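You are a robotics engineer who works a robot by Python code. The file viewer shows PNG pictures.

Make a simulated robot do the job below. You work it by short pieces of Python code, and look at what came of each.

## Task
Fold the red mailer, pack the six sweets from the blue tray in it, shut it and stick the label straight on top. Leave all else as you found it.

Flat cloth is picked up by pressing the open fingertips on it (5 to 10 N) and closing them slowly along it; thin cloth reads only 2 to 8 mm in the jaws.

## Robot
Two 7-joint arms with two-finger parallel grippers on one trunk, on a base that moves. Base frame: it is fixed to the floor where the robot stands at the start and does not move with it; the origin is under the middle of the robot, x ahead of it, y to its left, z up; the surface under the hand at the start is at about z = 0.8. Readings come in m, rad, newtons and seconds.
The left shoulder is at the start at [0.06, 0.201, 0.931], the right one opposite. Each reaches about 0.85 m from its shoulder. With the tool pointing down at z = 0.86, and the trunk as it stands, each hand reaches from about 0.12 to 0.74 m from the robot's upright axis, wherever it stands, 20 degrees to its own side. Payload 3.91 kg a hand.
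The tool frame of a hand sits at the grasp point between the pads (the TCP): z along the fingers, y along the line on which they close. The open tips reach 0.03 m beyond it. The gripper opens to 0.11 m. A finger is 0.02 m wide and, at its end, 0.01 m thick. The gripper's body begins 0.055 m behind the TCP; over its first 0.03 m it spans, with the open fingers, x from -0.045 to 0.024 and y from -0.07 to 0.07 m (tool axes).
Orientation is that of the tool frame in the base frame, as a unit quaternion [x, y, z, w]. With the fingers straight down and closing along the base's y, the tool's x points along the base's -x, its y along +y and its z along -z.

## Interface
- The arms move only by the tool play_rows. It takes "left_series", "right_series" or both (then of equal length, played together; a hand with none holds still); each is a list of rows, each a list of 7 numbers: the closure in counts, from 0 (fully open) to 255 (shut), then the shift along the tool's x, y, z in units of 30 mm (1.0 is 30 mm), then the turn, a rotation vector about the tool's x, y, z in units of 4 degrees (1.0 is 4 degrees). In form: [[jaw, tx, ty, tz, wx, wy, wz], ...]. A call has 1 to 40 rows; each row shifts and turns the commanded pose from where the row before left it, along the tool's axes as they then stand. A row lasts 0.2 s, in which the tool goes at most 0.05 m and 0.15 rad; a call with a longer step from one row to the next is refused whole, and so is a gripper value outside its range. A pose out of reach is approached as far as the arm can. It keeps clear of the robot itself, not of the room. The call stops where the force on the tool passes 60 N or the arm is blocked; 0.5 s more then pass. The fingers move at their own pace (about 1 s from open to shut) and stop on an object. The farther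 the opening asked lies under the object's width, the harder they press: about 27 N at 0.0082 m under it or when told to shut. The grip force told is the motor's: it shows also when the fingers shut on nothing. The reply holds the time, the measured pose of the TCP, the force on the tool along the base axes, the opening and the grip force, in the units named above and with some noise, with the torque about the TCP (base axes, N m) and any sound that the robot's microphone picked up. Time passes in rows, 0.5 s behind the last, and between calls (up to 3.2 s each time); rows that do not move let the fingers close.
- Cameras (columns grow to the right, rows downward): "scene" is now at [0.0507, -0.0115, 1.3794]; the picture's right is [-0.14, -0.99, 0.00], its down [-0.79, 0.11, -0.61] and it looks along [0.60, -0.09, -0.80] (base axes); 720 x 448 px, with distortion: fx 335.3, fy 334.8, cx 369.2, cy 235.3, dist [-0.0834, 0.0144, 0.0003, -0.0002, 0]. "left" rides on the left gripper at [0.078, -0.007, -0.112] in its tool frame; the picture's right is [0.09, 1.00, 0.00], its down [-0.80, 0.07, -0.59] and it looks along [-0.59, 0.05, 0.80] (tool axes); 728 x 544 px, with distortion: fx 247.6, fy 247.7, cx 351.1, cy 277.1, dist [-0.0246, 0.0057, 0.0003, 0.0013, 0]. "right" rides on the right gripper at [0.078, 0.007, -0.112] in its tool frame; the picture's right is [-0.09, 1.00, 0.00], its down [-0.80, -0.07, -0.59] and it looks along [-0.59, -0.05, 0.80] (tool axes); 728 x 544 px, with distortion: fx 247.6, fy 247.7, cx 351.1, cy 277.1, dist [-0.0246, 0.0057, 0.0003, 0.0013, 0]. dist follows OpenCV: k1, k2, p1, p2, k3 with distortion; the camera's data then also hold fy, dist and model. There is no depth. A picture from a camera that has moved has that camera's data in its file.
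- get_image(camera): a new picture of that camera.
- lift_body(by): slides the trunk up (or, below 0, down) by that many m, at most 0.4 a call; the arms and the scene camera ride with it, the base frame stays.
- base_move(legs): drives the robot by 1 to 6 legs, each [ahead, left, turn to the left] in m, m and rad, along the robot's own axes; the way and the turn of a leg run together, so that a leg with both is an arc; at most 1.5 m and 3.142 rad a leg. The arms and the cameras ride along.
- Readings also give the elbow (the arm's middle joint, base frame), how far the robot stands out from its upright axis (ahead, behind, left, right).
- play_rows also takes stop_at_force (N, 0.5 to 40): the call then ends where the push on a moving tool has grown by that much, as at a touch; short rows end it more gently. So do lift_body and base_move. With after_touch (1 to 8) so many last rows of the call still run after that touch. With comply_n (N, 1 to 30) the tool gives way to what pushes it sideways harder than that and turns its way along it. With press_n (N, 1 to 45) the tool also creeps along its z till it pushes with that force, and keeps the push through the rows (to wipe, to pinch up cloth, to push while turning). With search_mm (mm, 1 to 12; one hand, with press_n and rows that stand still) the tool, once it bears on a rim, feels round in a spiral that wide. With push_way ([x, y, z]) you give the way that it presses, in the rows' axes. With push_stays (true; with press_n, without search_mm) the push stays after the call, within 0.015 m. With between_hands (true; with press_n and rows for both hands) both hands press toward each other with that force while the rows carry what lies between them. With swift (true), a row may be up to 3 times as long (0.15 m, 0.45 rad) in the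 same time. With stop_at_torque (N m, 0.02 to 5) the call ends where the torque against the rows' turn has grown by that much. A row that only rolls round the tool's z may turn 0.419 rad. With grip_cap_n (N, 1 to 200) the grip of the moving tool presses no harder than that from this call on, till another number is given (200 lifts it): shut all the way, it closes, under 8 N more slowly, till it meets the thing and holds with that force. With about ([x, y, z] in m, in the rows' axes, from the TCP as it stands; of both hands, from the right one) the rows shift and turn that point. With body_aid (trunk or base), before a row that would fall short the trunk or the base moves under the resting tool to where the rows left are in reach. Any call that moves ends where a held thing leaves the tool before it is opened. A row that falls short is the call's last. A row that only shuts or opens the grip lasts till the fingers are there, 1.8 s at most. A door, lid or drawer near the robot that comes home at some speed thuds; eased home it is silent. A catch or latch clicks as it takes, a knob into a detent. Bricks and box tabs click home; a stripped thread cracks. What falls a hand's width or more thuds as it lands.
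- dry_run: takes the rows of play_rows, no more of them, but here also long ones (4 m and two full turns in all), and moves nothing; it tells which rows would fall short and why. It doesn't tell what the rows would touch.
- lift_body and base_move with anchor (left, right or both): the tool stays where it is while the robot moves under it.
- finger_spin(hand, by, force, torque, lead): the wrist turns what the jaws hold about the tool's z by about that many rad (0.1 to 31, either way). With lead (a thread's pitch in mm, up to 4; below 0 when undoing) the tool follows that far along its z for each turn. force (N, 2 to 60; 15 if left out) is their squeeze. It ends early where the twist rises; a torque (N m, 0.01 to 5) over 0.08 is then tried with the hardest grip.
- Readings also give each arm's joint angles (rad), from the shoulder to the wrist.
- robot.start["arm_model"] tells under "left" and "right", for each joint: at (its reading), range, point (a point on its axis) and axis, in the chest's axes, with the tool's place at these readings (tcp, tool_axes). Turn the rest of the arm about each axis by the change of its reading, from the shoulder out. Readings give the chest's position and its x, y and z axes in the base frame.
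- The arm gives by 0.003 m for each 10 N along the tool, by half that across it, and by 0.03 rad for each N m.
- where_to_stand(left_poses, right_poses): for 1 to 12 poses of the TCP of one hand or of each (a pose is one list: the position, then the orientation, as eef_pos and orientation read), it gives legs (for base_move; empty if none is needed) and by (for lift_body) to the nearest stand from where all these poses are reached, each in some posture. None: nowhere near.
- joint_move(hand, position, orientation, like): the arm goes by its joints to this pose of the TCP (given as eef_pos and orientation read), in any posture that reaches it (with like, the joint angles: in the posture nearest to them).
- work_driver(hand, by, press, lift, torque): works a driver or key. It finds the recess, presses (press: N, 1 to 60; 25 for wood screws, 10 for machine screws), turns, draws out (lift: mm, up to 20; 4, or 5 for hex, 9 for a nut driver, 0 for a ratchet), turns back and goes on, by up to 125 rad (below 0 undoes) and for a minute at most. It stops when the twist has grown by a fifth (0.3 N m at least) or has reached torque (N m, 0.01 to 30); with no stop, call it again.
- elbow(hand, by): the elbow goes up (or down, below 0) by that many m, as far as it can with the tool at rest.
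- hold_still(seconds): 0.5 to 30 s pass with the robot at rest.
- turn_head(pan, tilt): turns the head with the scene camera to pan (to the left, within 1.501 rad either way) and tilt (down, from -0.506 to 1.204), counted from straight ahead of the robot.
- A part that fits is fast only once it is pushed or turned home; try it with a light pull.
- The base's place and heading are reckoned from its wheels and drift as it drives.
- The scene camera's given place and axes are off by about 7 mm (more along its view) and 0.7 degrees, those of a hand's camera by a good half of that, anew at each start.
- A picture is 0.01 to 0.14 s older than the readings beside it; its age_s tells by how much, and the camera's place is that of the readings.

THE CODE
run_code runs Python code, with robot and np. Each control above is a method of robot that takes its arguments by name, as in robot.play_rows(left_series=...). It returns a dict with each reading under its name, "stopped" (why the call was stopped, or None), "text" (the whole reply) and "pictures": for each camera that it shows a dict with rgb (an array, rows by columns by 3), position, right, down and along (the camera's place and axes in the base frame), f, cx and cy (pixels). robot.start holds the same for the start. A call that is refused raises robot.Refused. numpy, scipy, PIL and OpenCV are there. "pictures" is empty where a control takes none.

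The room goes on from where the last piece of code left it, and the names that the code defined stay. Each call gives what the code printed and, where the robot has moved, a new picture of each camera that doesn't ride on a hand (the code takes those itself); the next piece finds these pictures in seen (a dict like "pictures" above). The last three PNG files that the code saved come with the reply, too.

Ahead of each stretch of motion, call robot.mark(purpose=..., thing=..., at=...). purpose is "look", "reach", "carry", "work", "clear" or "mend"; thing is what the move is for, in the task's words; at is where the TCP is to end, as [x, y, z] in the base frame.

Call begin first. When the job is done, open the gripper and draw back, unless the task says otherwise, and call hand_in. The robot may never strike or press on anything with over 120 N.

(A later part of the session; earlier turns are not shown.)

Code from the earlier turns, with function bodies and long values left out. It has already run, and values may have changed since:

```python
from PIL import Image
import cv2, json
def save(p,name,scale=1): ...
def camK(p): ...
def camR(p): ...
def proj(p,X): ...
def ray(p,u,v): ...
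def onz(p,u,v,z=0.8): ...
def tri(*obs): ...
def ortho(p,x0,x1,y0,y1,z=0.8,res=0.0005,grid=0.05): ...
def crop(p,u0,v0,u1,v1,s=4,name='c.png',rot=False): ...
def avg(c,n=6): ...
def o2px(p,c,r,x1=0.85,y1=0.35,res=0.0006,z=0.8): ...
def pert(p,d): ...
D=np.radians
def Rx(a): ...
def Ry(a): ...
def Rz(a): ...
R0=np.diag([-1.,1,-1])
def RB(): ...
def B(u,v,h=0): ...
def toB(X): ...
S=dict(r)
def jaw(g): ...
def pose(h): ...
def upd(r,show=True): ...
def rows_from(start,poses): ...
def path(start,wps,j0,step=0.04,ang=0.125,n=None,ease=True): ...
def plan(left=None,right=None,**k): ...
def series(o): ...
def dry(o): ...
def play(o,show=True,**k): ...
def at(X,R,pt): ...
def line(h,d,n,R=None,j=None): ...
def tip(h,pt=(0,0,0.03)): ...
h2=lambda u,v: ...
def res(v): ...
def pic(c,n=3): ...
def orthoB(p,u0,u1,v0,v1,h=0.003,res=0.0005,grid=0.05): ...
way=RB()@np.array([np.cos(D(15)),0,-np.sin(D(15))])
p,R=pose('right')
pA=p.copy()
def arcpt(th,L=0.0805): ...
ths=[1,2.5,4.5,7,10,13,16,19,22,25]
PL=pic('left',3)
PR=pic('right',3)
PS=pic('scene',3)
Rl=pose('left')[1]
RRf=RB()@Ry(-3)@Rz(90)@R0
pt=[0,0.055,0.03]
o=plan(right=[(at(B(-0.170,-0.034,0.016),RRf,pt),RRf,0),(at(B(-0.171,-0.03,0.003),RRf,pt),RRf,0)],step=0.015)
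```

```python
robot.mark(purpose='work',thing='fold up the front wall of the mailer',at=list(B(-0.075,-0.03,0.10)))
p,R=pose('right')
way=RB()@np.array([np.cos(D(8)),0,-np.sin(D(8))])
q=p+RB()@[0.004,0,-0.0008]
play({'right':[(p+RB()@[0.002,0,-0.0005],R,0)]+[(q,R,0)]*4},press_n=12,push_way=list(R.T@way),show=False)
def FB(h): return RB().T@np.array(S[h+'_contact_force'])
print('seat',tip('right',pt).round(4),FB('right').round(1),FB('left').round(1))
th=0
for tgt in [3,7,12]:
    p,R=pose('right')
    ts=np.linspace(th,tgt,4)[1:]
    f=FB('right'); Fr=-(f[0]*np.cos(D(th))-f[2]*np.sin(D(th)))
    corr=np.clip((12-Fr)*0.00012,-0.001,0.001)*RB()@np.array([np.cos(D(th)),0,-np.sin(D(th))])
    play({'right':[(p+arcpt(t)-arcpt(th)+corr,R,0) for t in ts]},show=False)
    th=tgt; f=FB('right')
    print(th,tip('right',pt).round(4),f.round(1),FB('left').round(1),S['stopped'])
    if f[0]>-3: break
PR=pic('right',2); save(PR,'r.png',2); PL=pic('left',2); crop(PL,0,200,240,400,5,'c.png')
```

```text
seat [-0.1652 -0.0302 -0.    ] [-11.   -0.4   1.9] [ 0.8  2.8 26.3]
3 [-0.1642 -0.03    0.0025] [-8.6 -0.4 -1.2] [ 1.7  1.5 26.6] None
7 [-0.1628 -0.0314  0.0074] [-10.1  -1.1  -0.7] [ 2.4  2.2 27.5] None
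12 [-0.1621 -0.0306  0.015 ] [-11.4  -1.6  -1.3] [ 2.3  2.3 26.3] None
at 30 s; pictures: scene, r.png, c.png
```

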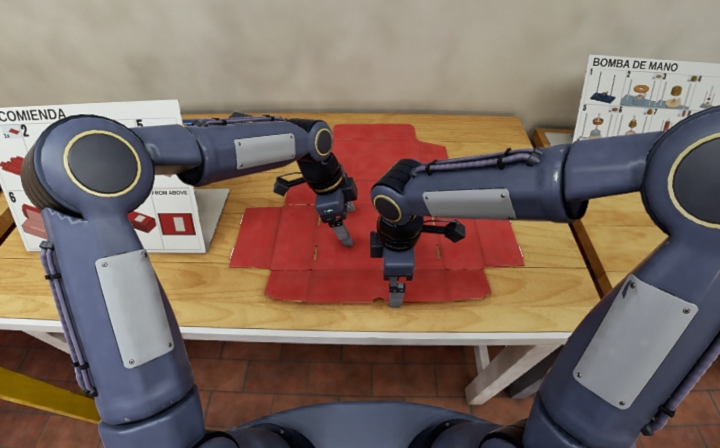

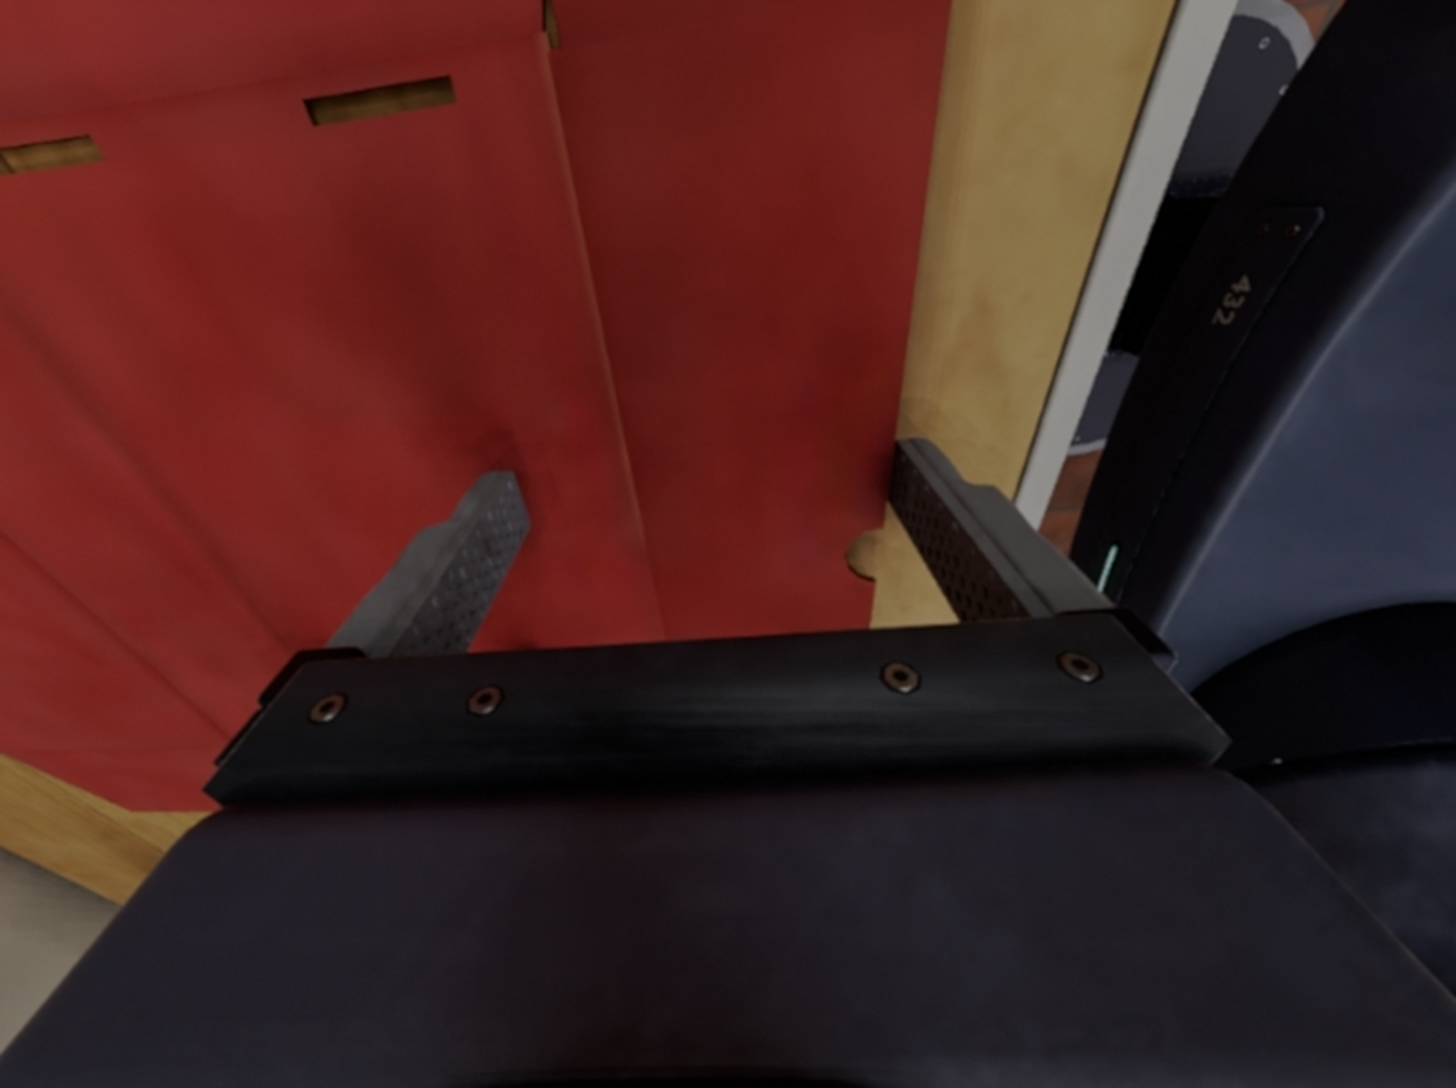

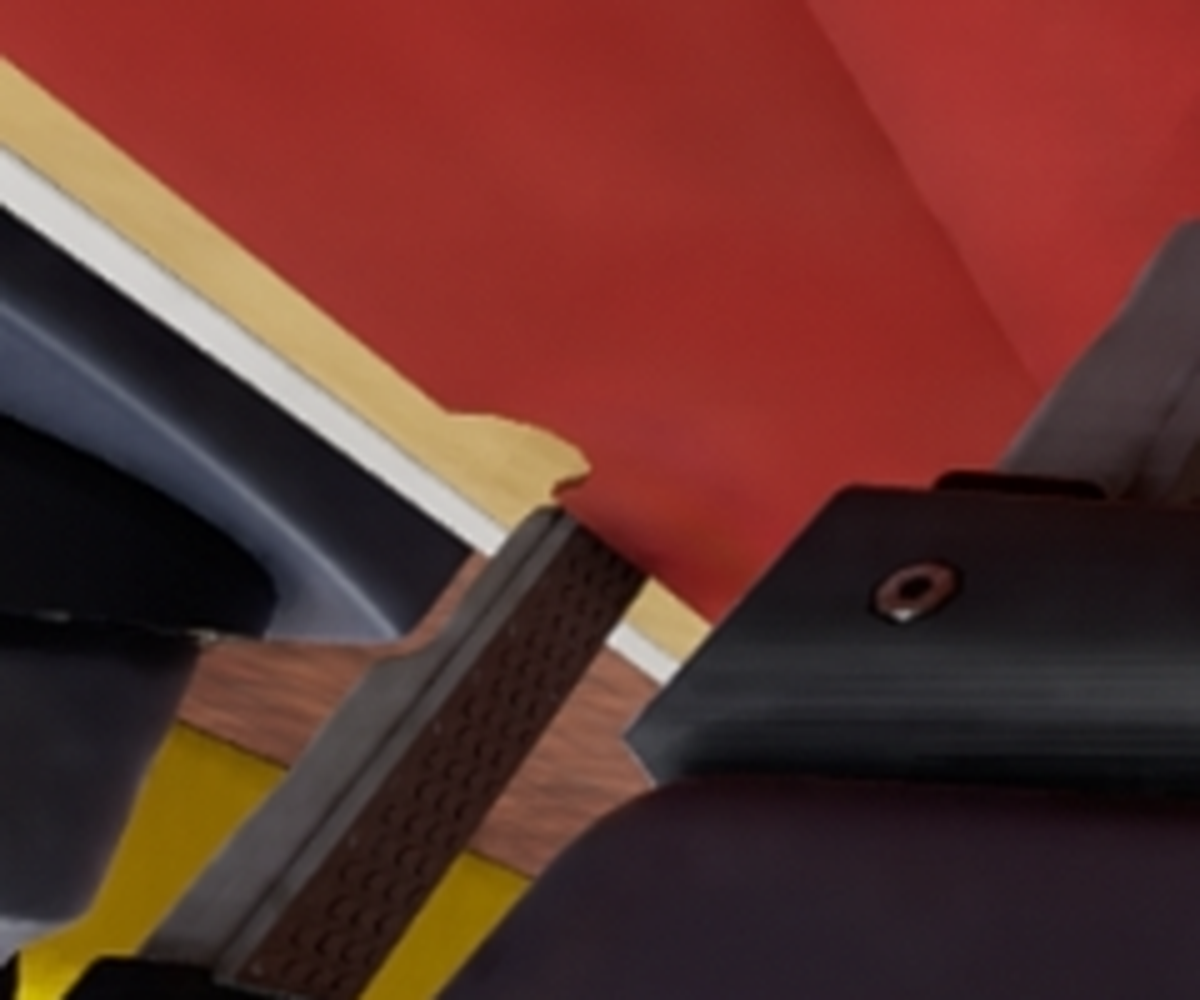

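```python
def frt(h='right'):
    t=tip(h,pt); a=np.arctan2(t[2]-0.0005,-(t[0]+0.0845)); f=FB(h)
    return np.degrees(a), -(f[0]*np.cos(a)-f[2]*np.sin(a)), -(f[0]*np.sin(a)+f[2]*np.cos(a))
th=frt()[0]
for tgt in [19,30,42,55]:
    p,R=pose('right'); a,Fr,Ft=frt(); th=a
    ts=np.linspace(th,tgt,5)[1:]
    corr=np.clip((13-Fr)*0.00015,-0.001,0.001)*RB()@np.array([np.cos(D(th)),0,-np.sin(D(th))])
    play({'right':[(p+arcpt(t)-arcpt(th)+corr,R,0) for t in ts]},show=False)
    print(tgt,tip('right',pt).round(4),np.round(frt(),1),FB('left').round(1),S['stopped'])
    if frt()[1]<4: break
PR=pic('right',2); save(PR,'r.png',2); PL=pic('left',2); save(PL,'l.png',2)
```

```text
19 [-0.1586 -0.0298  0.0274] [20.   9.2  5. ] [ 2.1  0.9 26.6] None
30 [-0.1527 -0.0317  0.0404] [30.3  9.5  4.8] [ 3.1  2.2 25.9] None
42 [-0.1424 -0.0304  0.0535] [42.5 10.3  3.7] [ 2.3  1.6 27. ] None
55 [-0.1296 -0.0299  0.0656] [55.3  7.3  4.6] [ 3.1  0.8 27.5] None
at 34 s; pictures: scene, r.png, l.png
```

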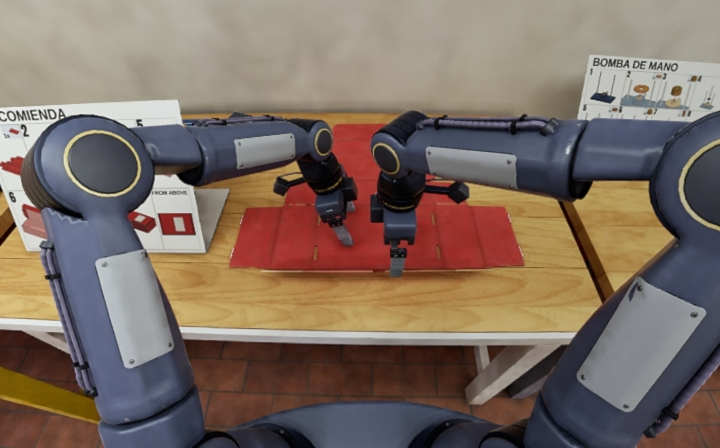

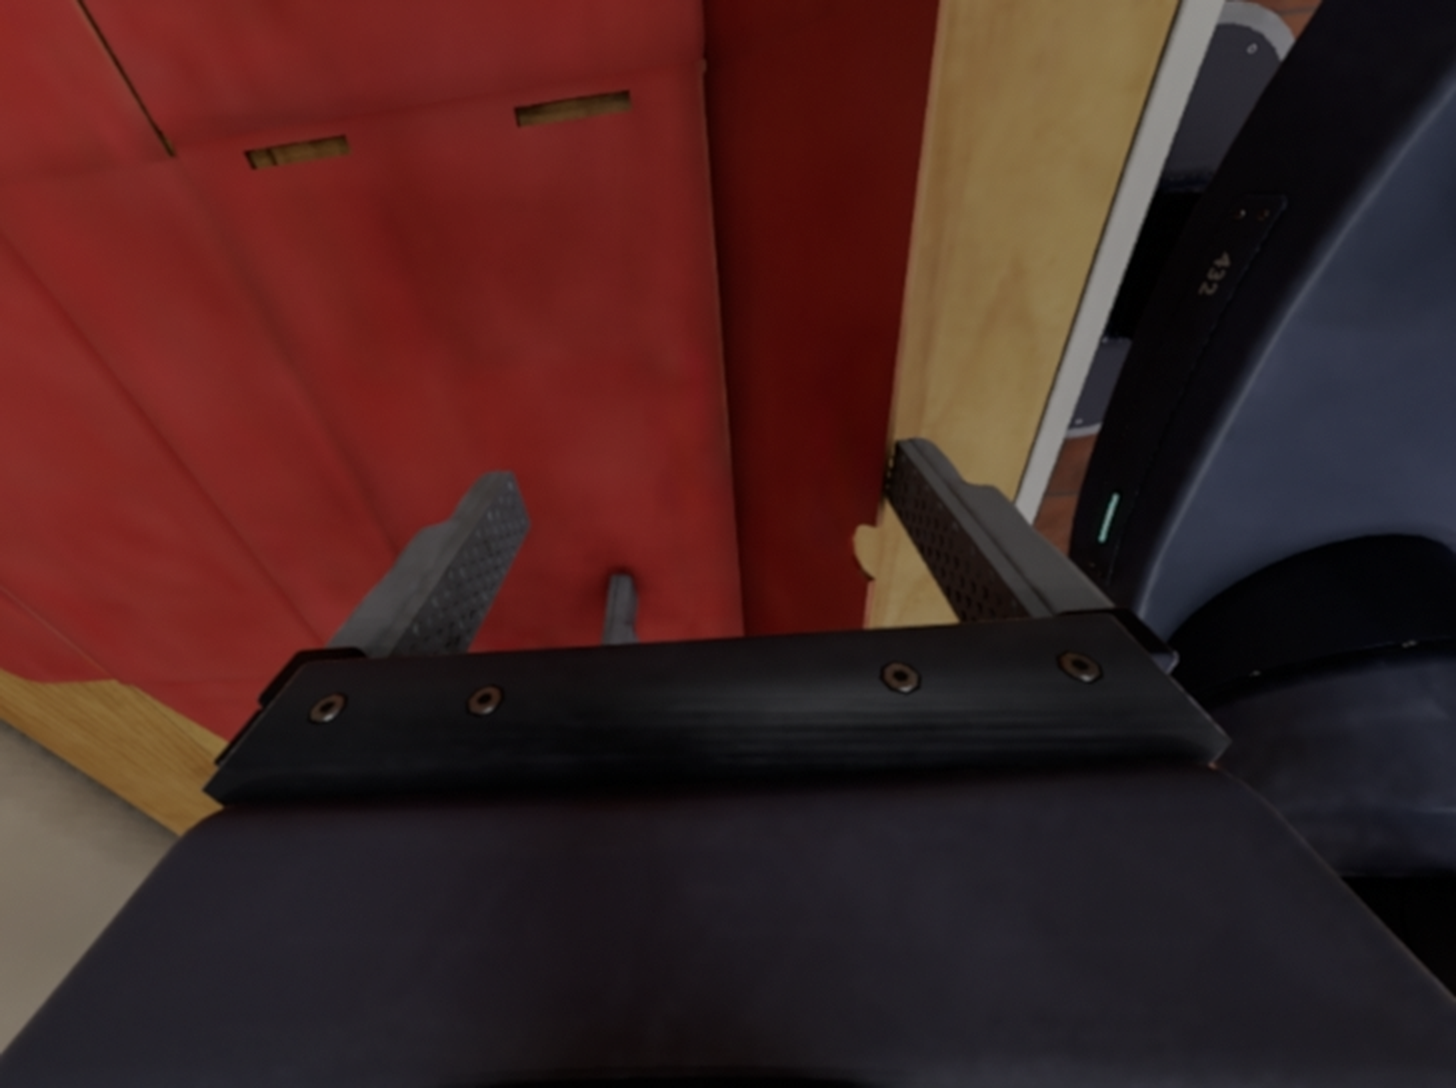

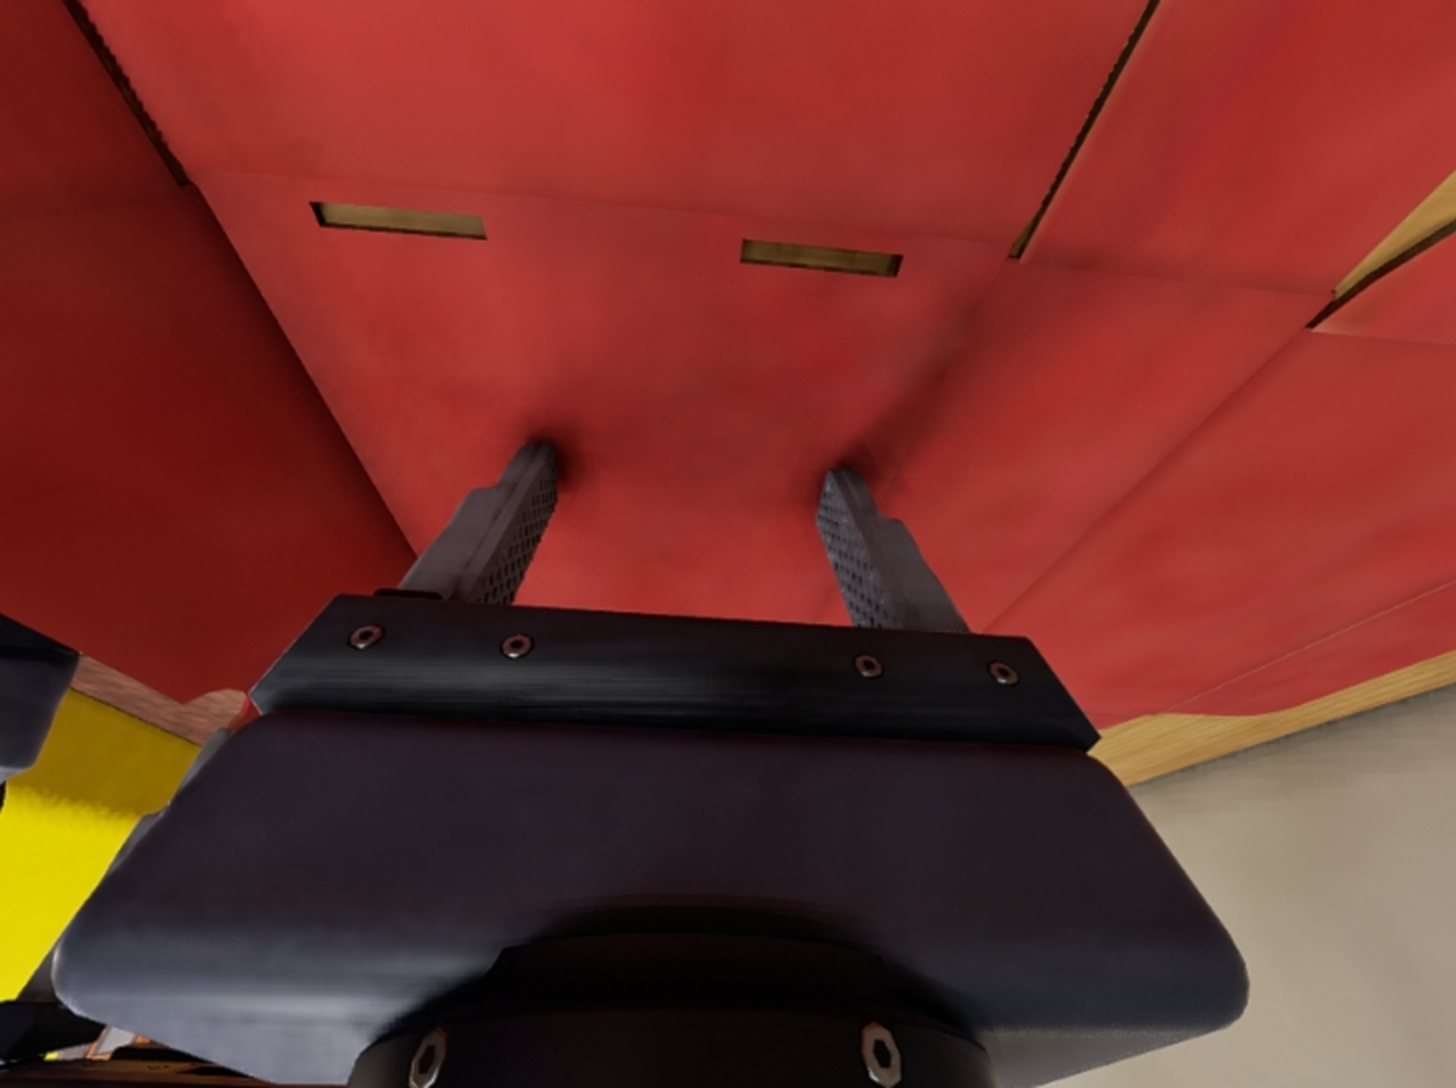

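```python
for tgt in [72,90,107]:
    p,R=pose('right'); a,Fr,Ft=frt(); th=a
    ts=np.linspace(th,tgt,6)[1:]
    corr=np.clip((13-Fr)*0.00025,-0.001,0.0018)*RB()@np.array([np.cos(D(th)),0,-np.sin(D(th))])
    play({'right':[(p+arcpt(t,0.079)-arcpt(th,0.079)+corr,R,0) for t in ts]},show=False)
    print(tgt,tip('right',pt).round(4),np.round(frt(),1),FB('left').round(1),S['stopped'])
    if frt()[1]<3: break
PR=pic('right',2); save(PR,'r.png',2)
```

```text
72 [-0.1043 -0.0307  0.0739] [74.9  2.8  2.9] [ 1.7  2.  26.3] None
at 36 s; pictures: scene, r.png
```

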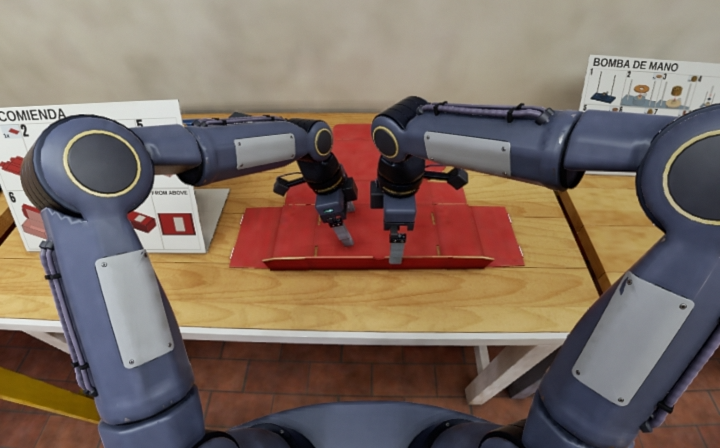

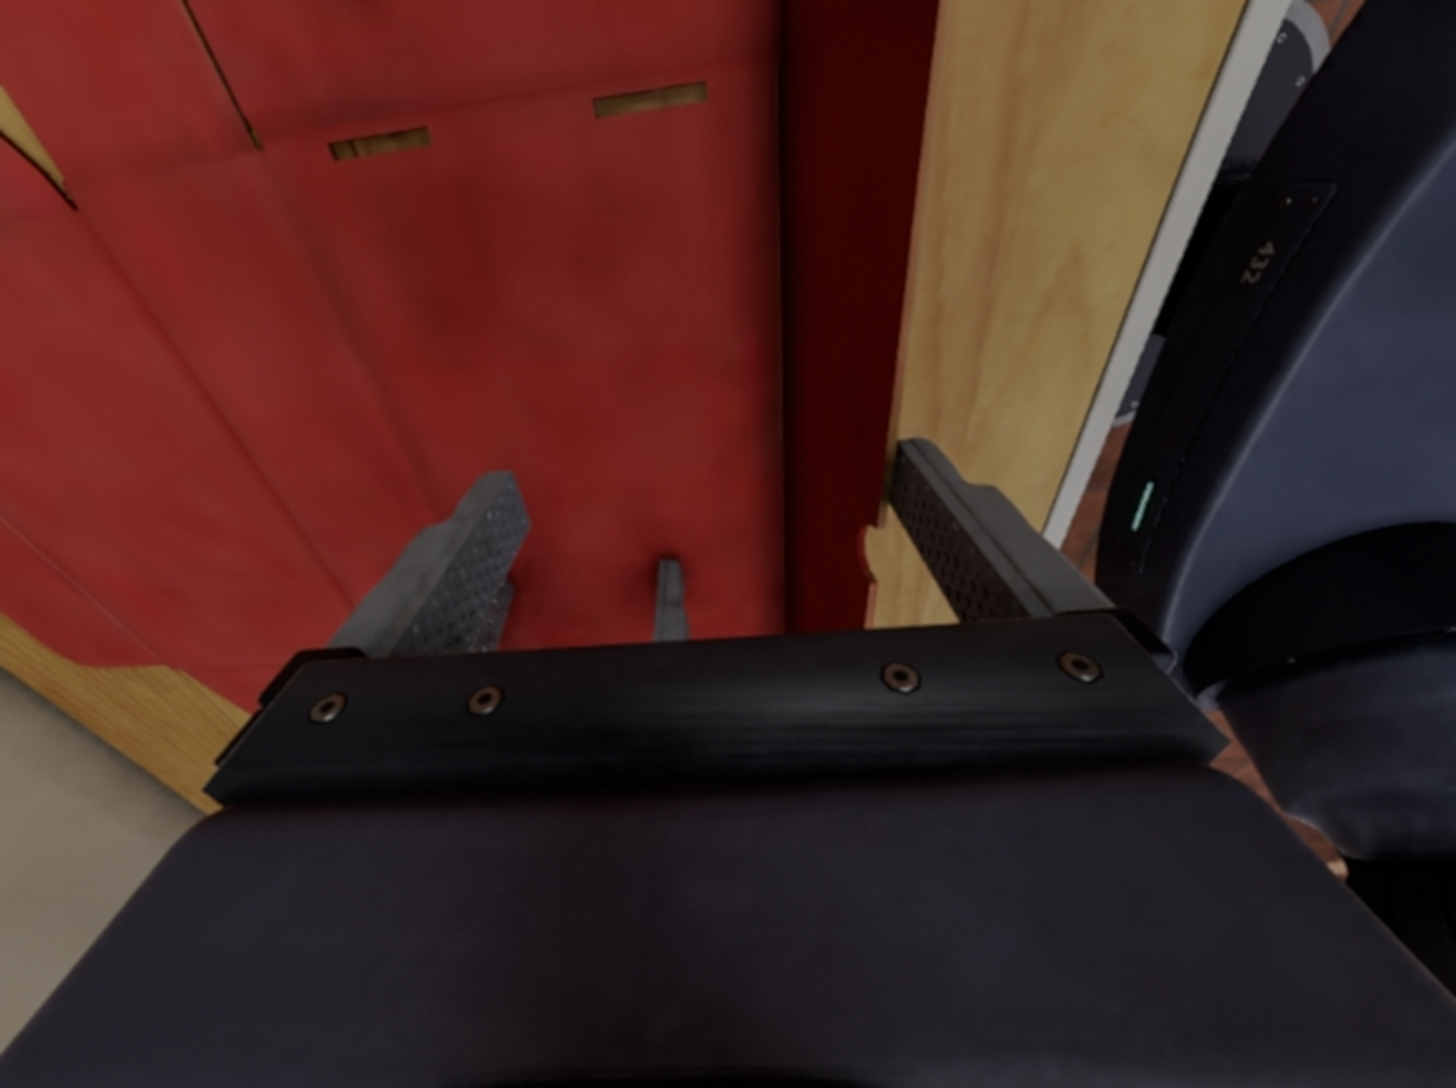

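```python
def fw(th,r): return B(-0.0845-r*np.cos(D(th))-0.002*np.sin(D(th)),-0.03,0.002+r*np.sin(D(th))-0.002*np.cos(D(th)))
p,R=pose('right')
o={'right':[(at(fw(t,r_),R,pt),R,0) for t,r_ in [(80,.072),(86,.069),(92,.068),(98,.068),(103,.068),(106,.068),(107,.068)]]}
play(o,show=False);print(tip('right',pt).round(4),np.round(frt(),1))
PRa=pic('right',2)
p,R=pose('right')
play({'right':line('right',RB()@[-0.034,0,0.004],5)},show=False);print(tip('right',pt).round(4),np.round(frt(),1))
PR=pic('right',2); PS=pic('scene',2)
def draw(p,segs,name,s=2,box=None,col=(0,255,0)):
    im=cv2.resize(p['rgb'],None,fx=s,fy=s,interpolation=cv2.INTER_CUBIC)
    for sg in segs:
        c=col
        if isinstance(sg,tuple): sg,c=sg
        sg=np.array(sg); X=np.concatenate([np.linspace(sg[i],sg[i+1],12) for i in range(len(sg)-1)])
        uv=(proj(p,X)+.5)*s-.5
        for a,b in zip(uv[:-1],uv[1:]):
            if abs(a).max()<5000 and abs(b).max()<5000: cv2.line(im,tuple((a*8).astype(int)),tuple((b*8).astype(int)),c,1,cv2.LINE_AA,3)
    if box: im=im[box[1]*s:box[3]*s,box[0]*s:box[2]*s]
    Image.fromarray(im).save(name)
def fe(th): return [B(-0.0845-.0805*np.cos(D(th)),v,0.002+.0805*np.sin(D(th))) for v in (-0.13,0.13)]
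segs=[(fe(t),(0,255,0) if t!=90 else (255,255,0)) for t in (70,80,90,100,110)]
draw(PRa,segs,'a.png',3,(250,0,560,330));draw(PR,segs,'b.png',3,(250,0,560,330))
```

```text
[-0.0681 -0.0287  0.0689] [103.5   2.    3.5]
[-0.0996 -0.03    0.0716] [78.  -0.5  1.3]
at 39 s; pictures: scene, a.png, b.png
```

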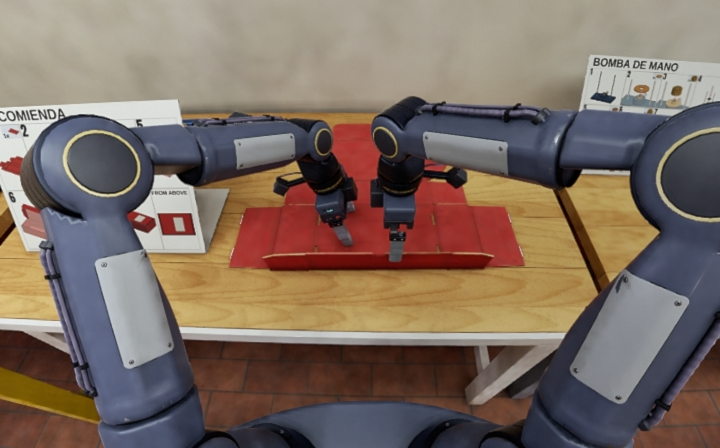

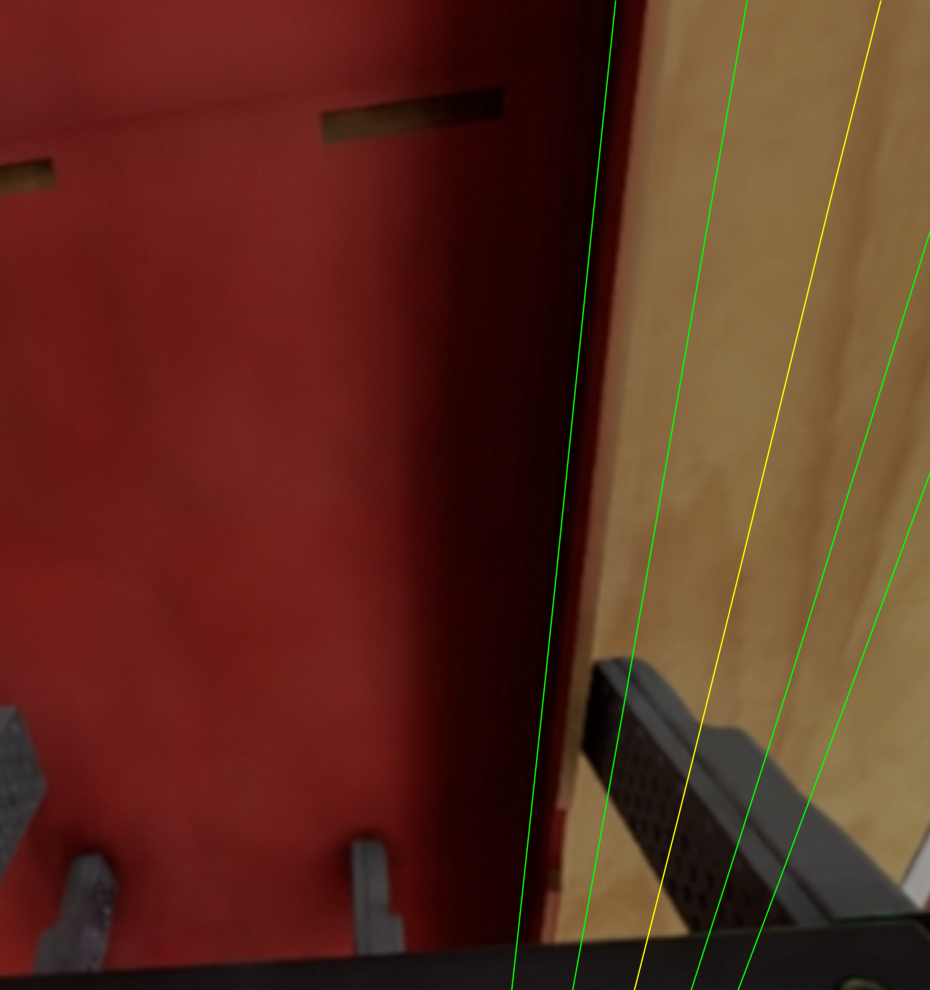

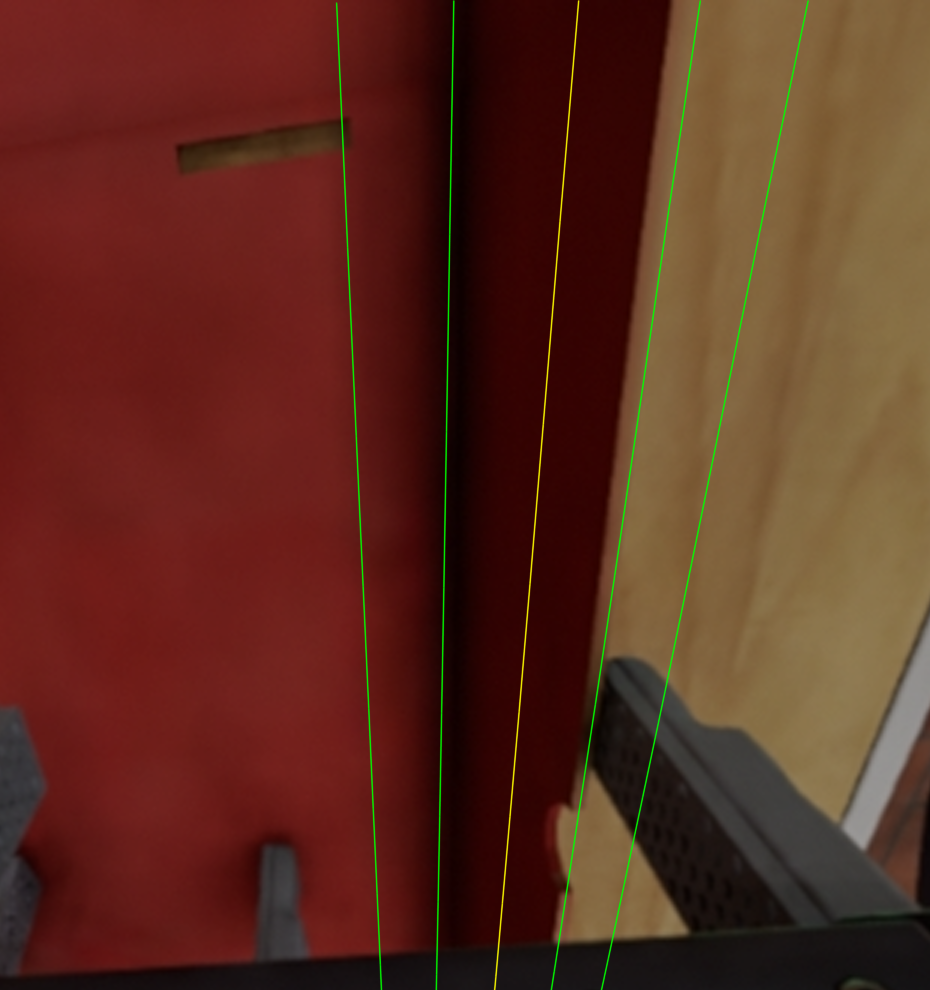

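```python
p,R=pose('right')
o={'right':[(at(fw(t,r_),R,pt),R,0) for t,r_ in [(86,.069),(96,.068),(106,.068),(114,.068),(120,.068),(122.5,.068),(123,.068)]]}
play(o,show=False);print(tip('right',pt).round(4),np.round(frt(),1),FB('left'))
PRa=pic('right',2)
p,R=pose('right')
o={'right':[(at(fw(t,r_),R,pt),R,0) for t,r_ in [(118,.069),(108,.07),(96,.071),(84,.073),(76,.076),(73,.078)]]}
play(o,show=False);print(tip('right',pt).round(4),np.round(frt(),1))
PR=pic('right',2)
segs=[(fe(t),(0,255,0) if t!=90 else (255,255,0)) for t in (70,80,90,100,110,120)]
draw(PRa,segs,'a.png',3,(250,0,560,330));draw(PR,segs,'b.png',3,(250,0,560,330))
```

```text
[-0.0494 -0.0297  0.0609] [120.2  -0.    4. ] [ 0.87896909  0.63040728 27.        ]
[-0.109  -0.0302  0.0741] [71.6 -0.2  0.4]
at 42 s; pictures: scene, a.png, b.png
```

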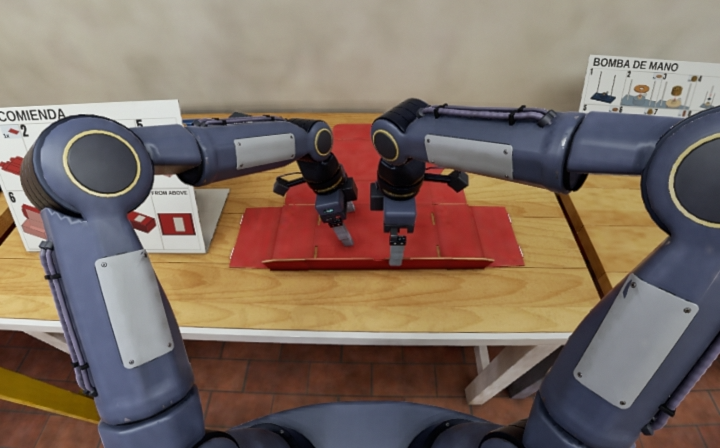

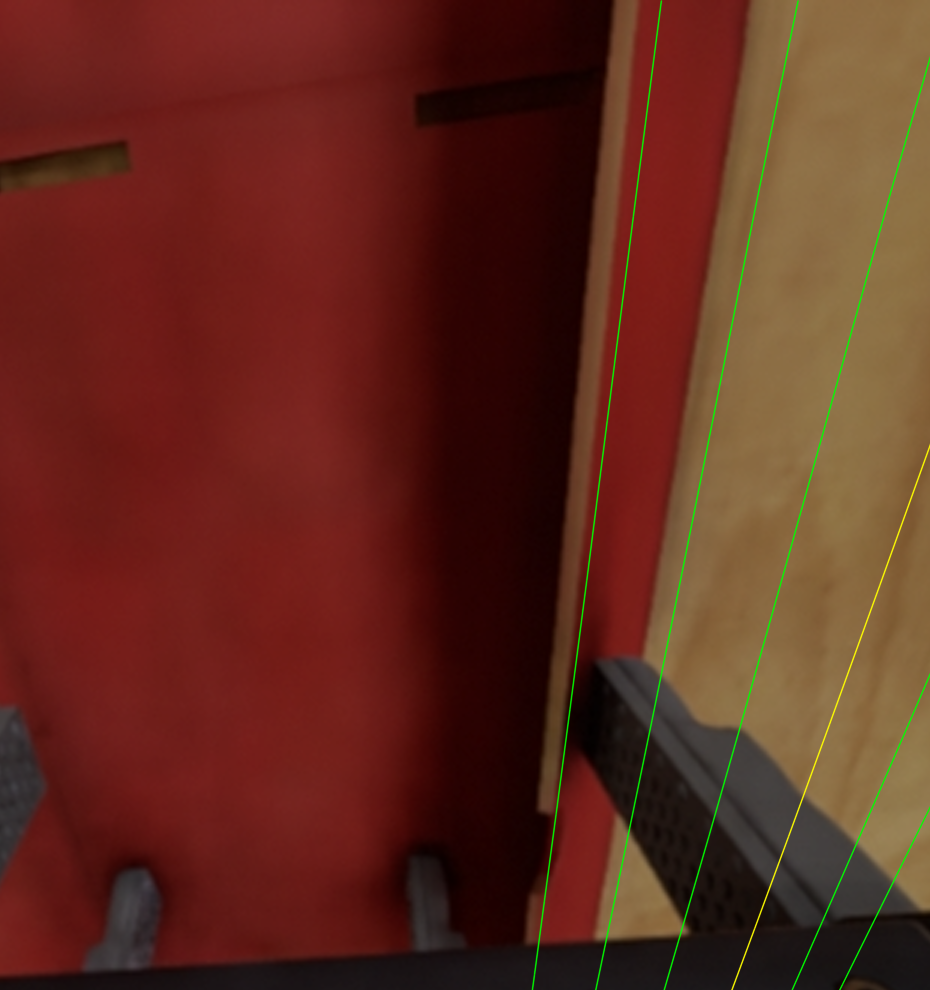

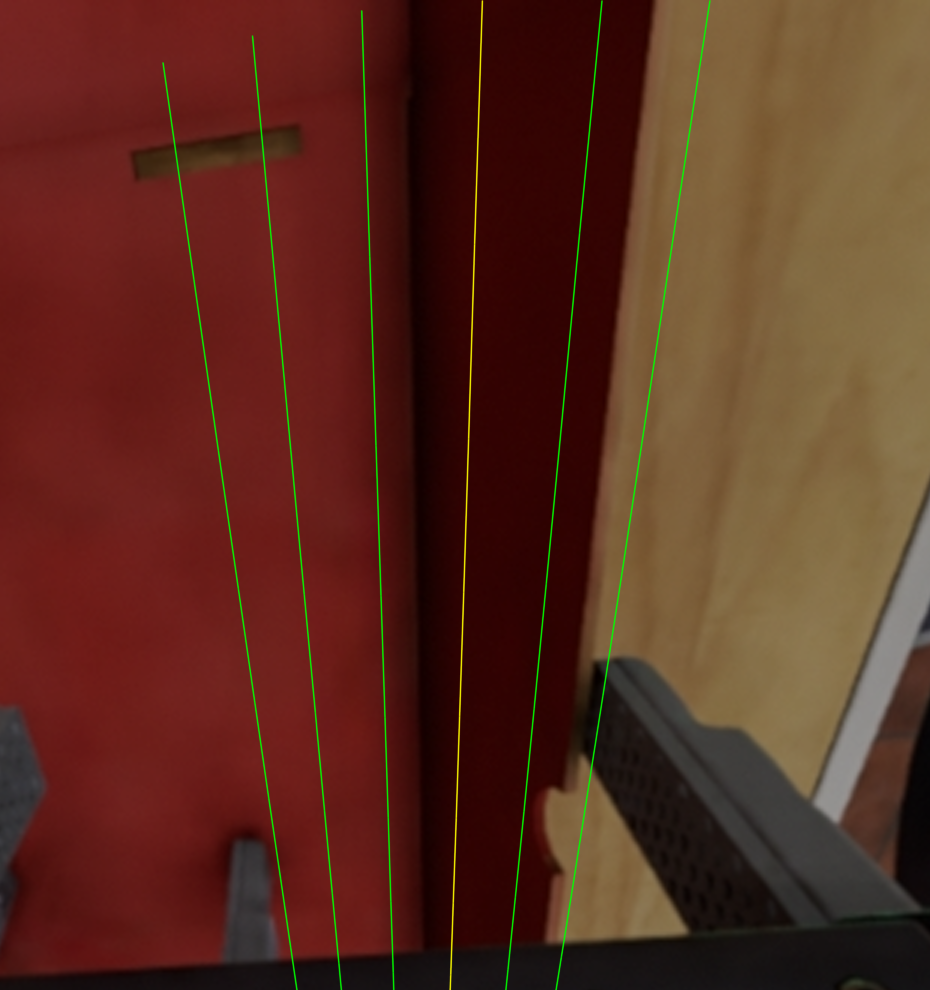

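```python
p,R=pose('right')
o={'right':[(p+RB()@[-d,0,-e],R,0) for d,e in [(.005,0),(.012,.002),(.02,.004),(.026,.006),(.028,.007)]]}
play(o,show=False);print(tip('right',pt).round(4),np.round(frt(),1))
PR=pic('right',2)
segs=[(fe(t),(0,255,0) if t!=90 else (255,255,0)) for t in (50,60,70,80,90,100,110,120)]
draw(PR,segs,'b.png',3,(250,0,560,330))
```

```text
[-0.1378 -0.0292  0.0656] [50.7  0.4  0. ]
at 43 s; pictures: scene, b.png
```

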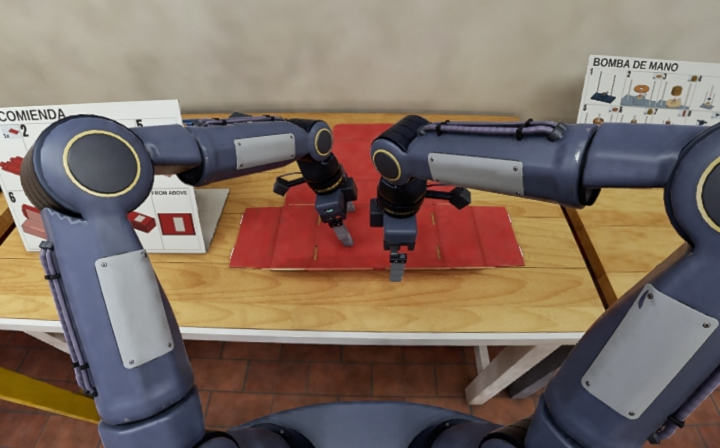

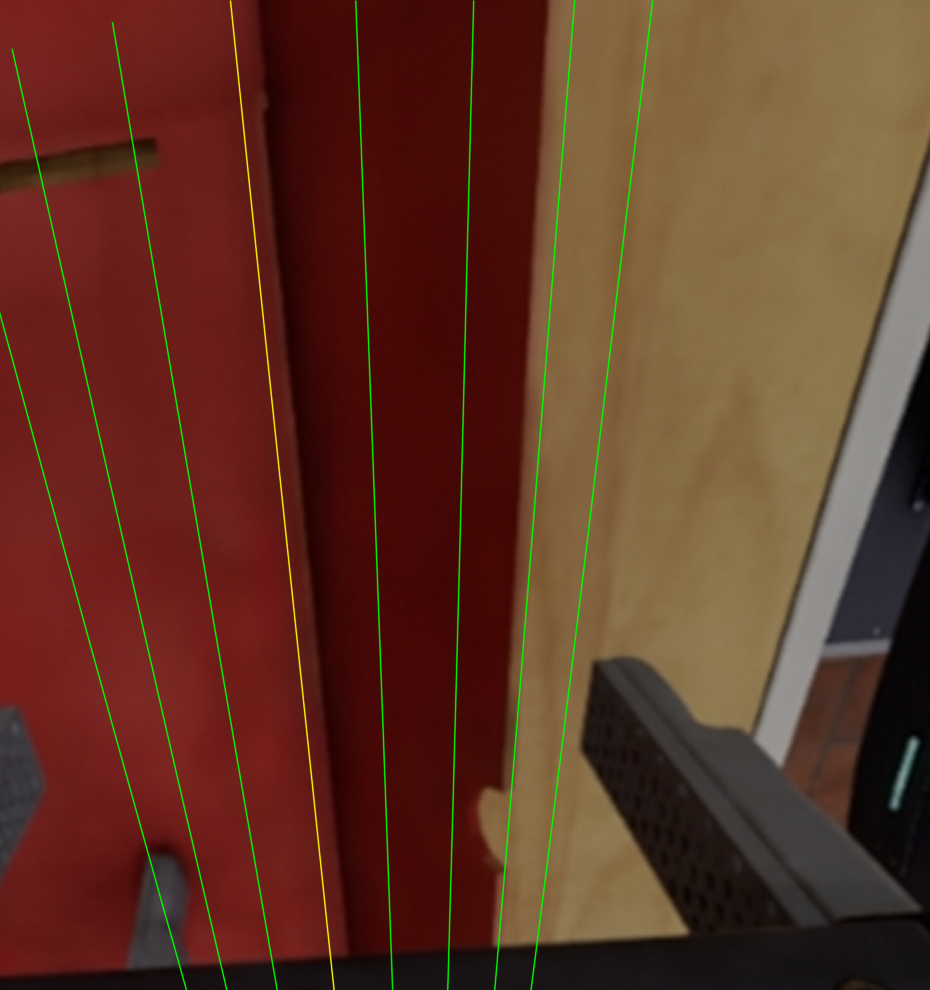

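```python
save(PRa,'a.png',2);save(PR,'b.png',2)
print(S['stands out'],S['chest position'])
# finger-side pose for the right dust flap after a 0.07 drag
def Bd(u,v,h): return B(u-0.07,v,h)
Rd=RB()@Rx(3)@R0
print(Rd[:,1],Rd[:,2])
pd=at(Bd(0.262,-0.201,0.0),Rd,[0,-0.055,0.03])
o=plan(right=[(pose('right')[0]+[0,-0.02,0.05],pose('right')[1],0),(pd+[-0.08,0,0.1],Rd,0),(pd,Rd,0)])
dry(o)
```

```text
[0.579, 0.287, 0.327, 0.341] [0.0006, 0.0009, 0.9314]
[0.03412846 0.99804619 0.05233596] [ 0.0017886   0.05230538 -0.99862953]
every row is in reach
at 43 s; pictures: scene, a.png, b.png
```

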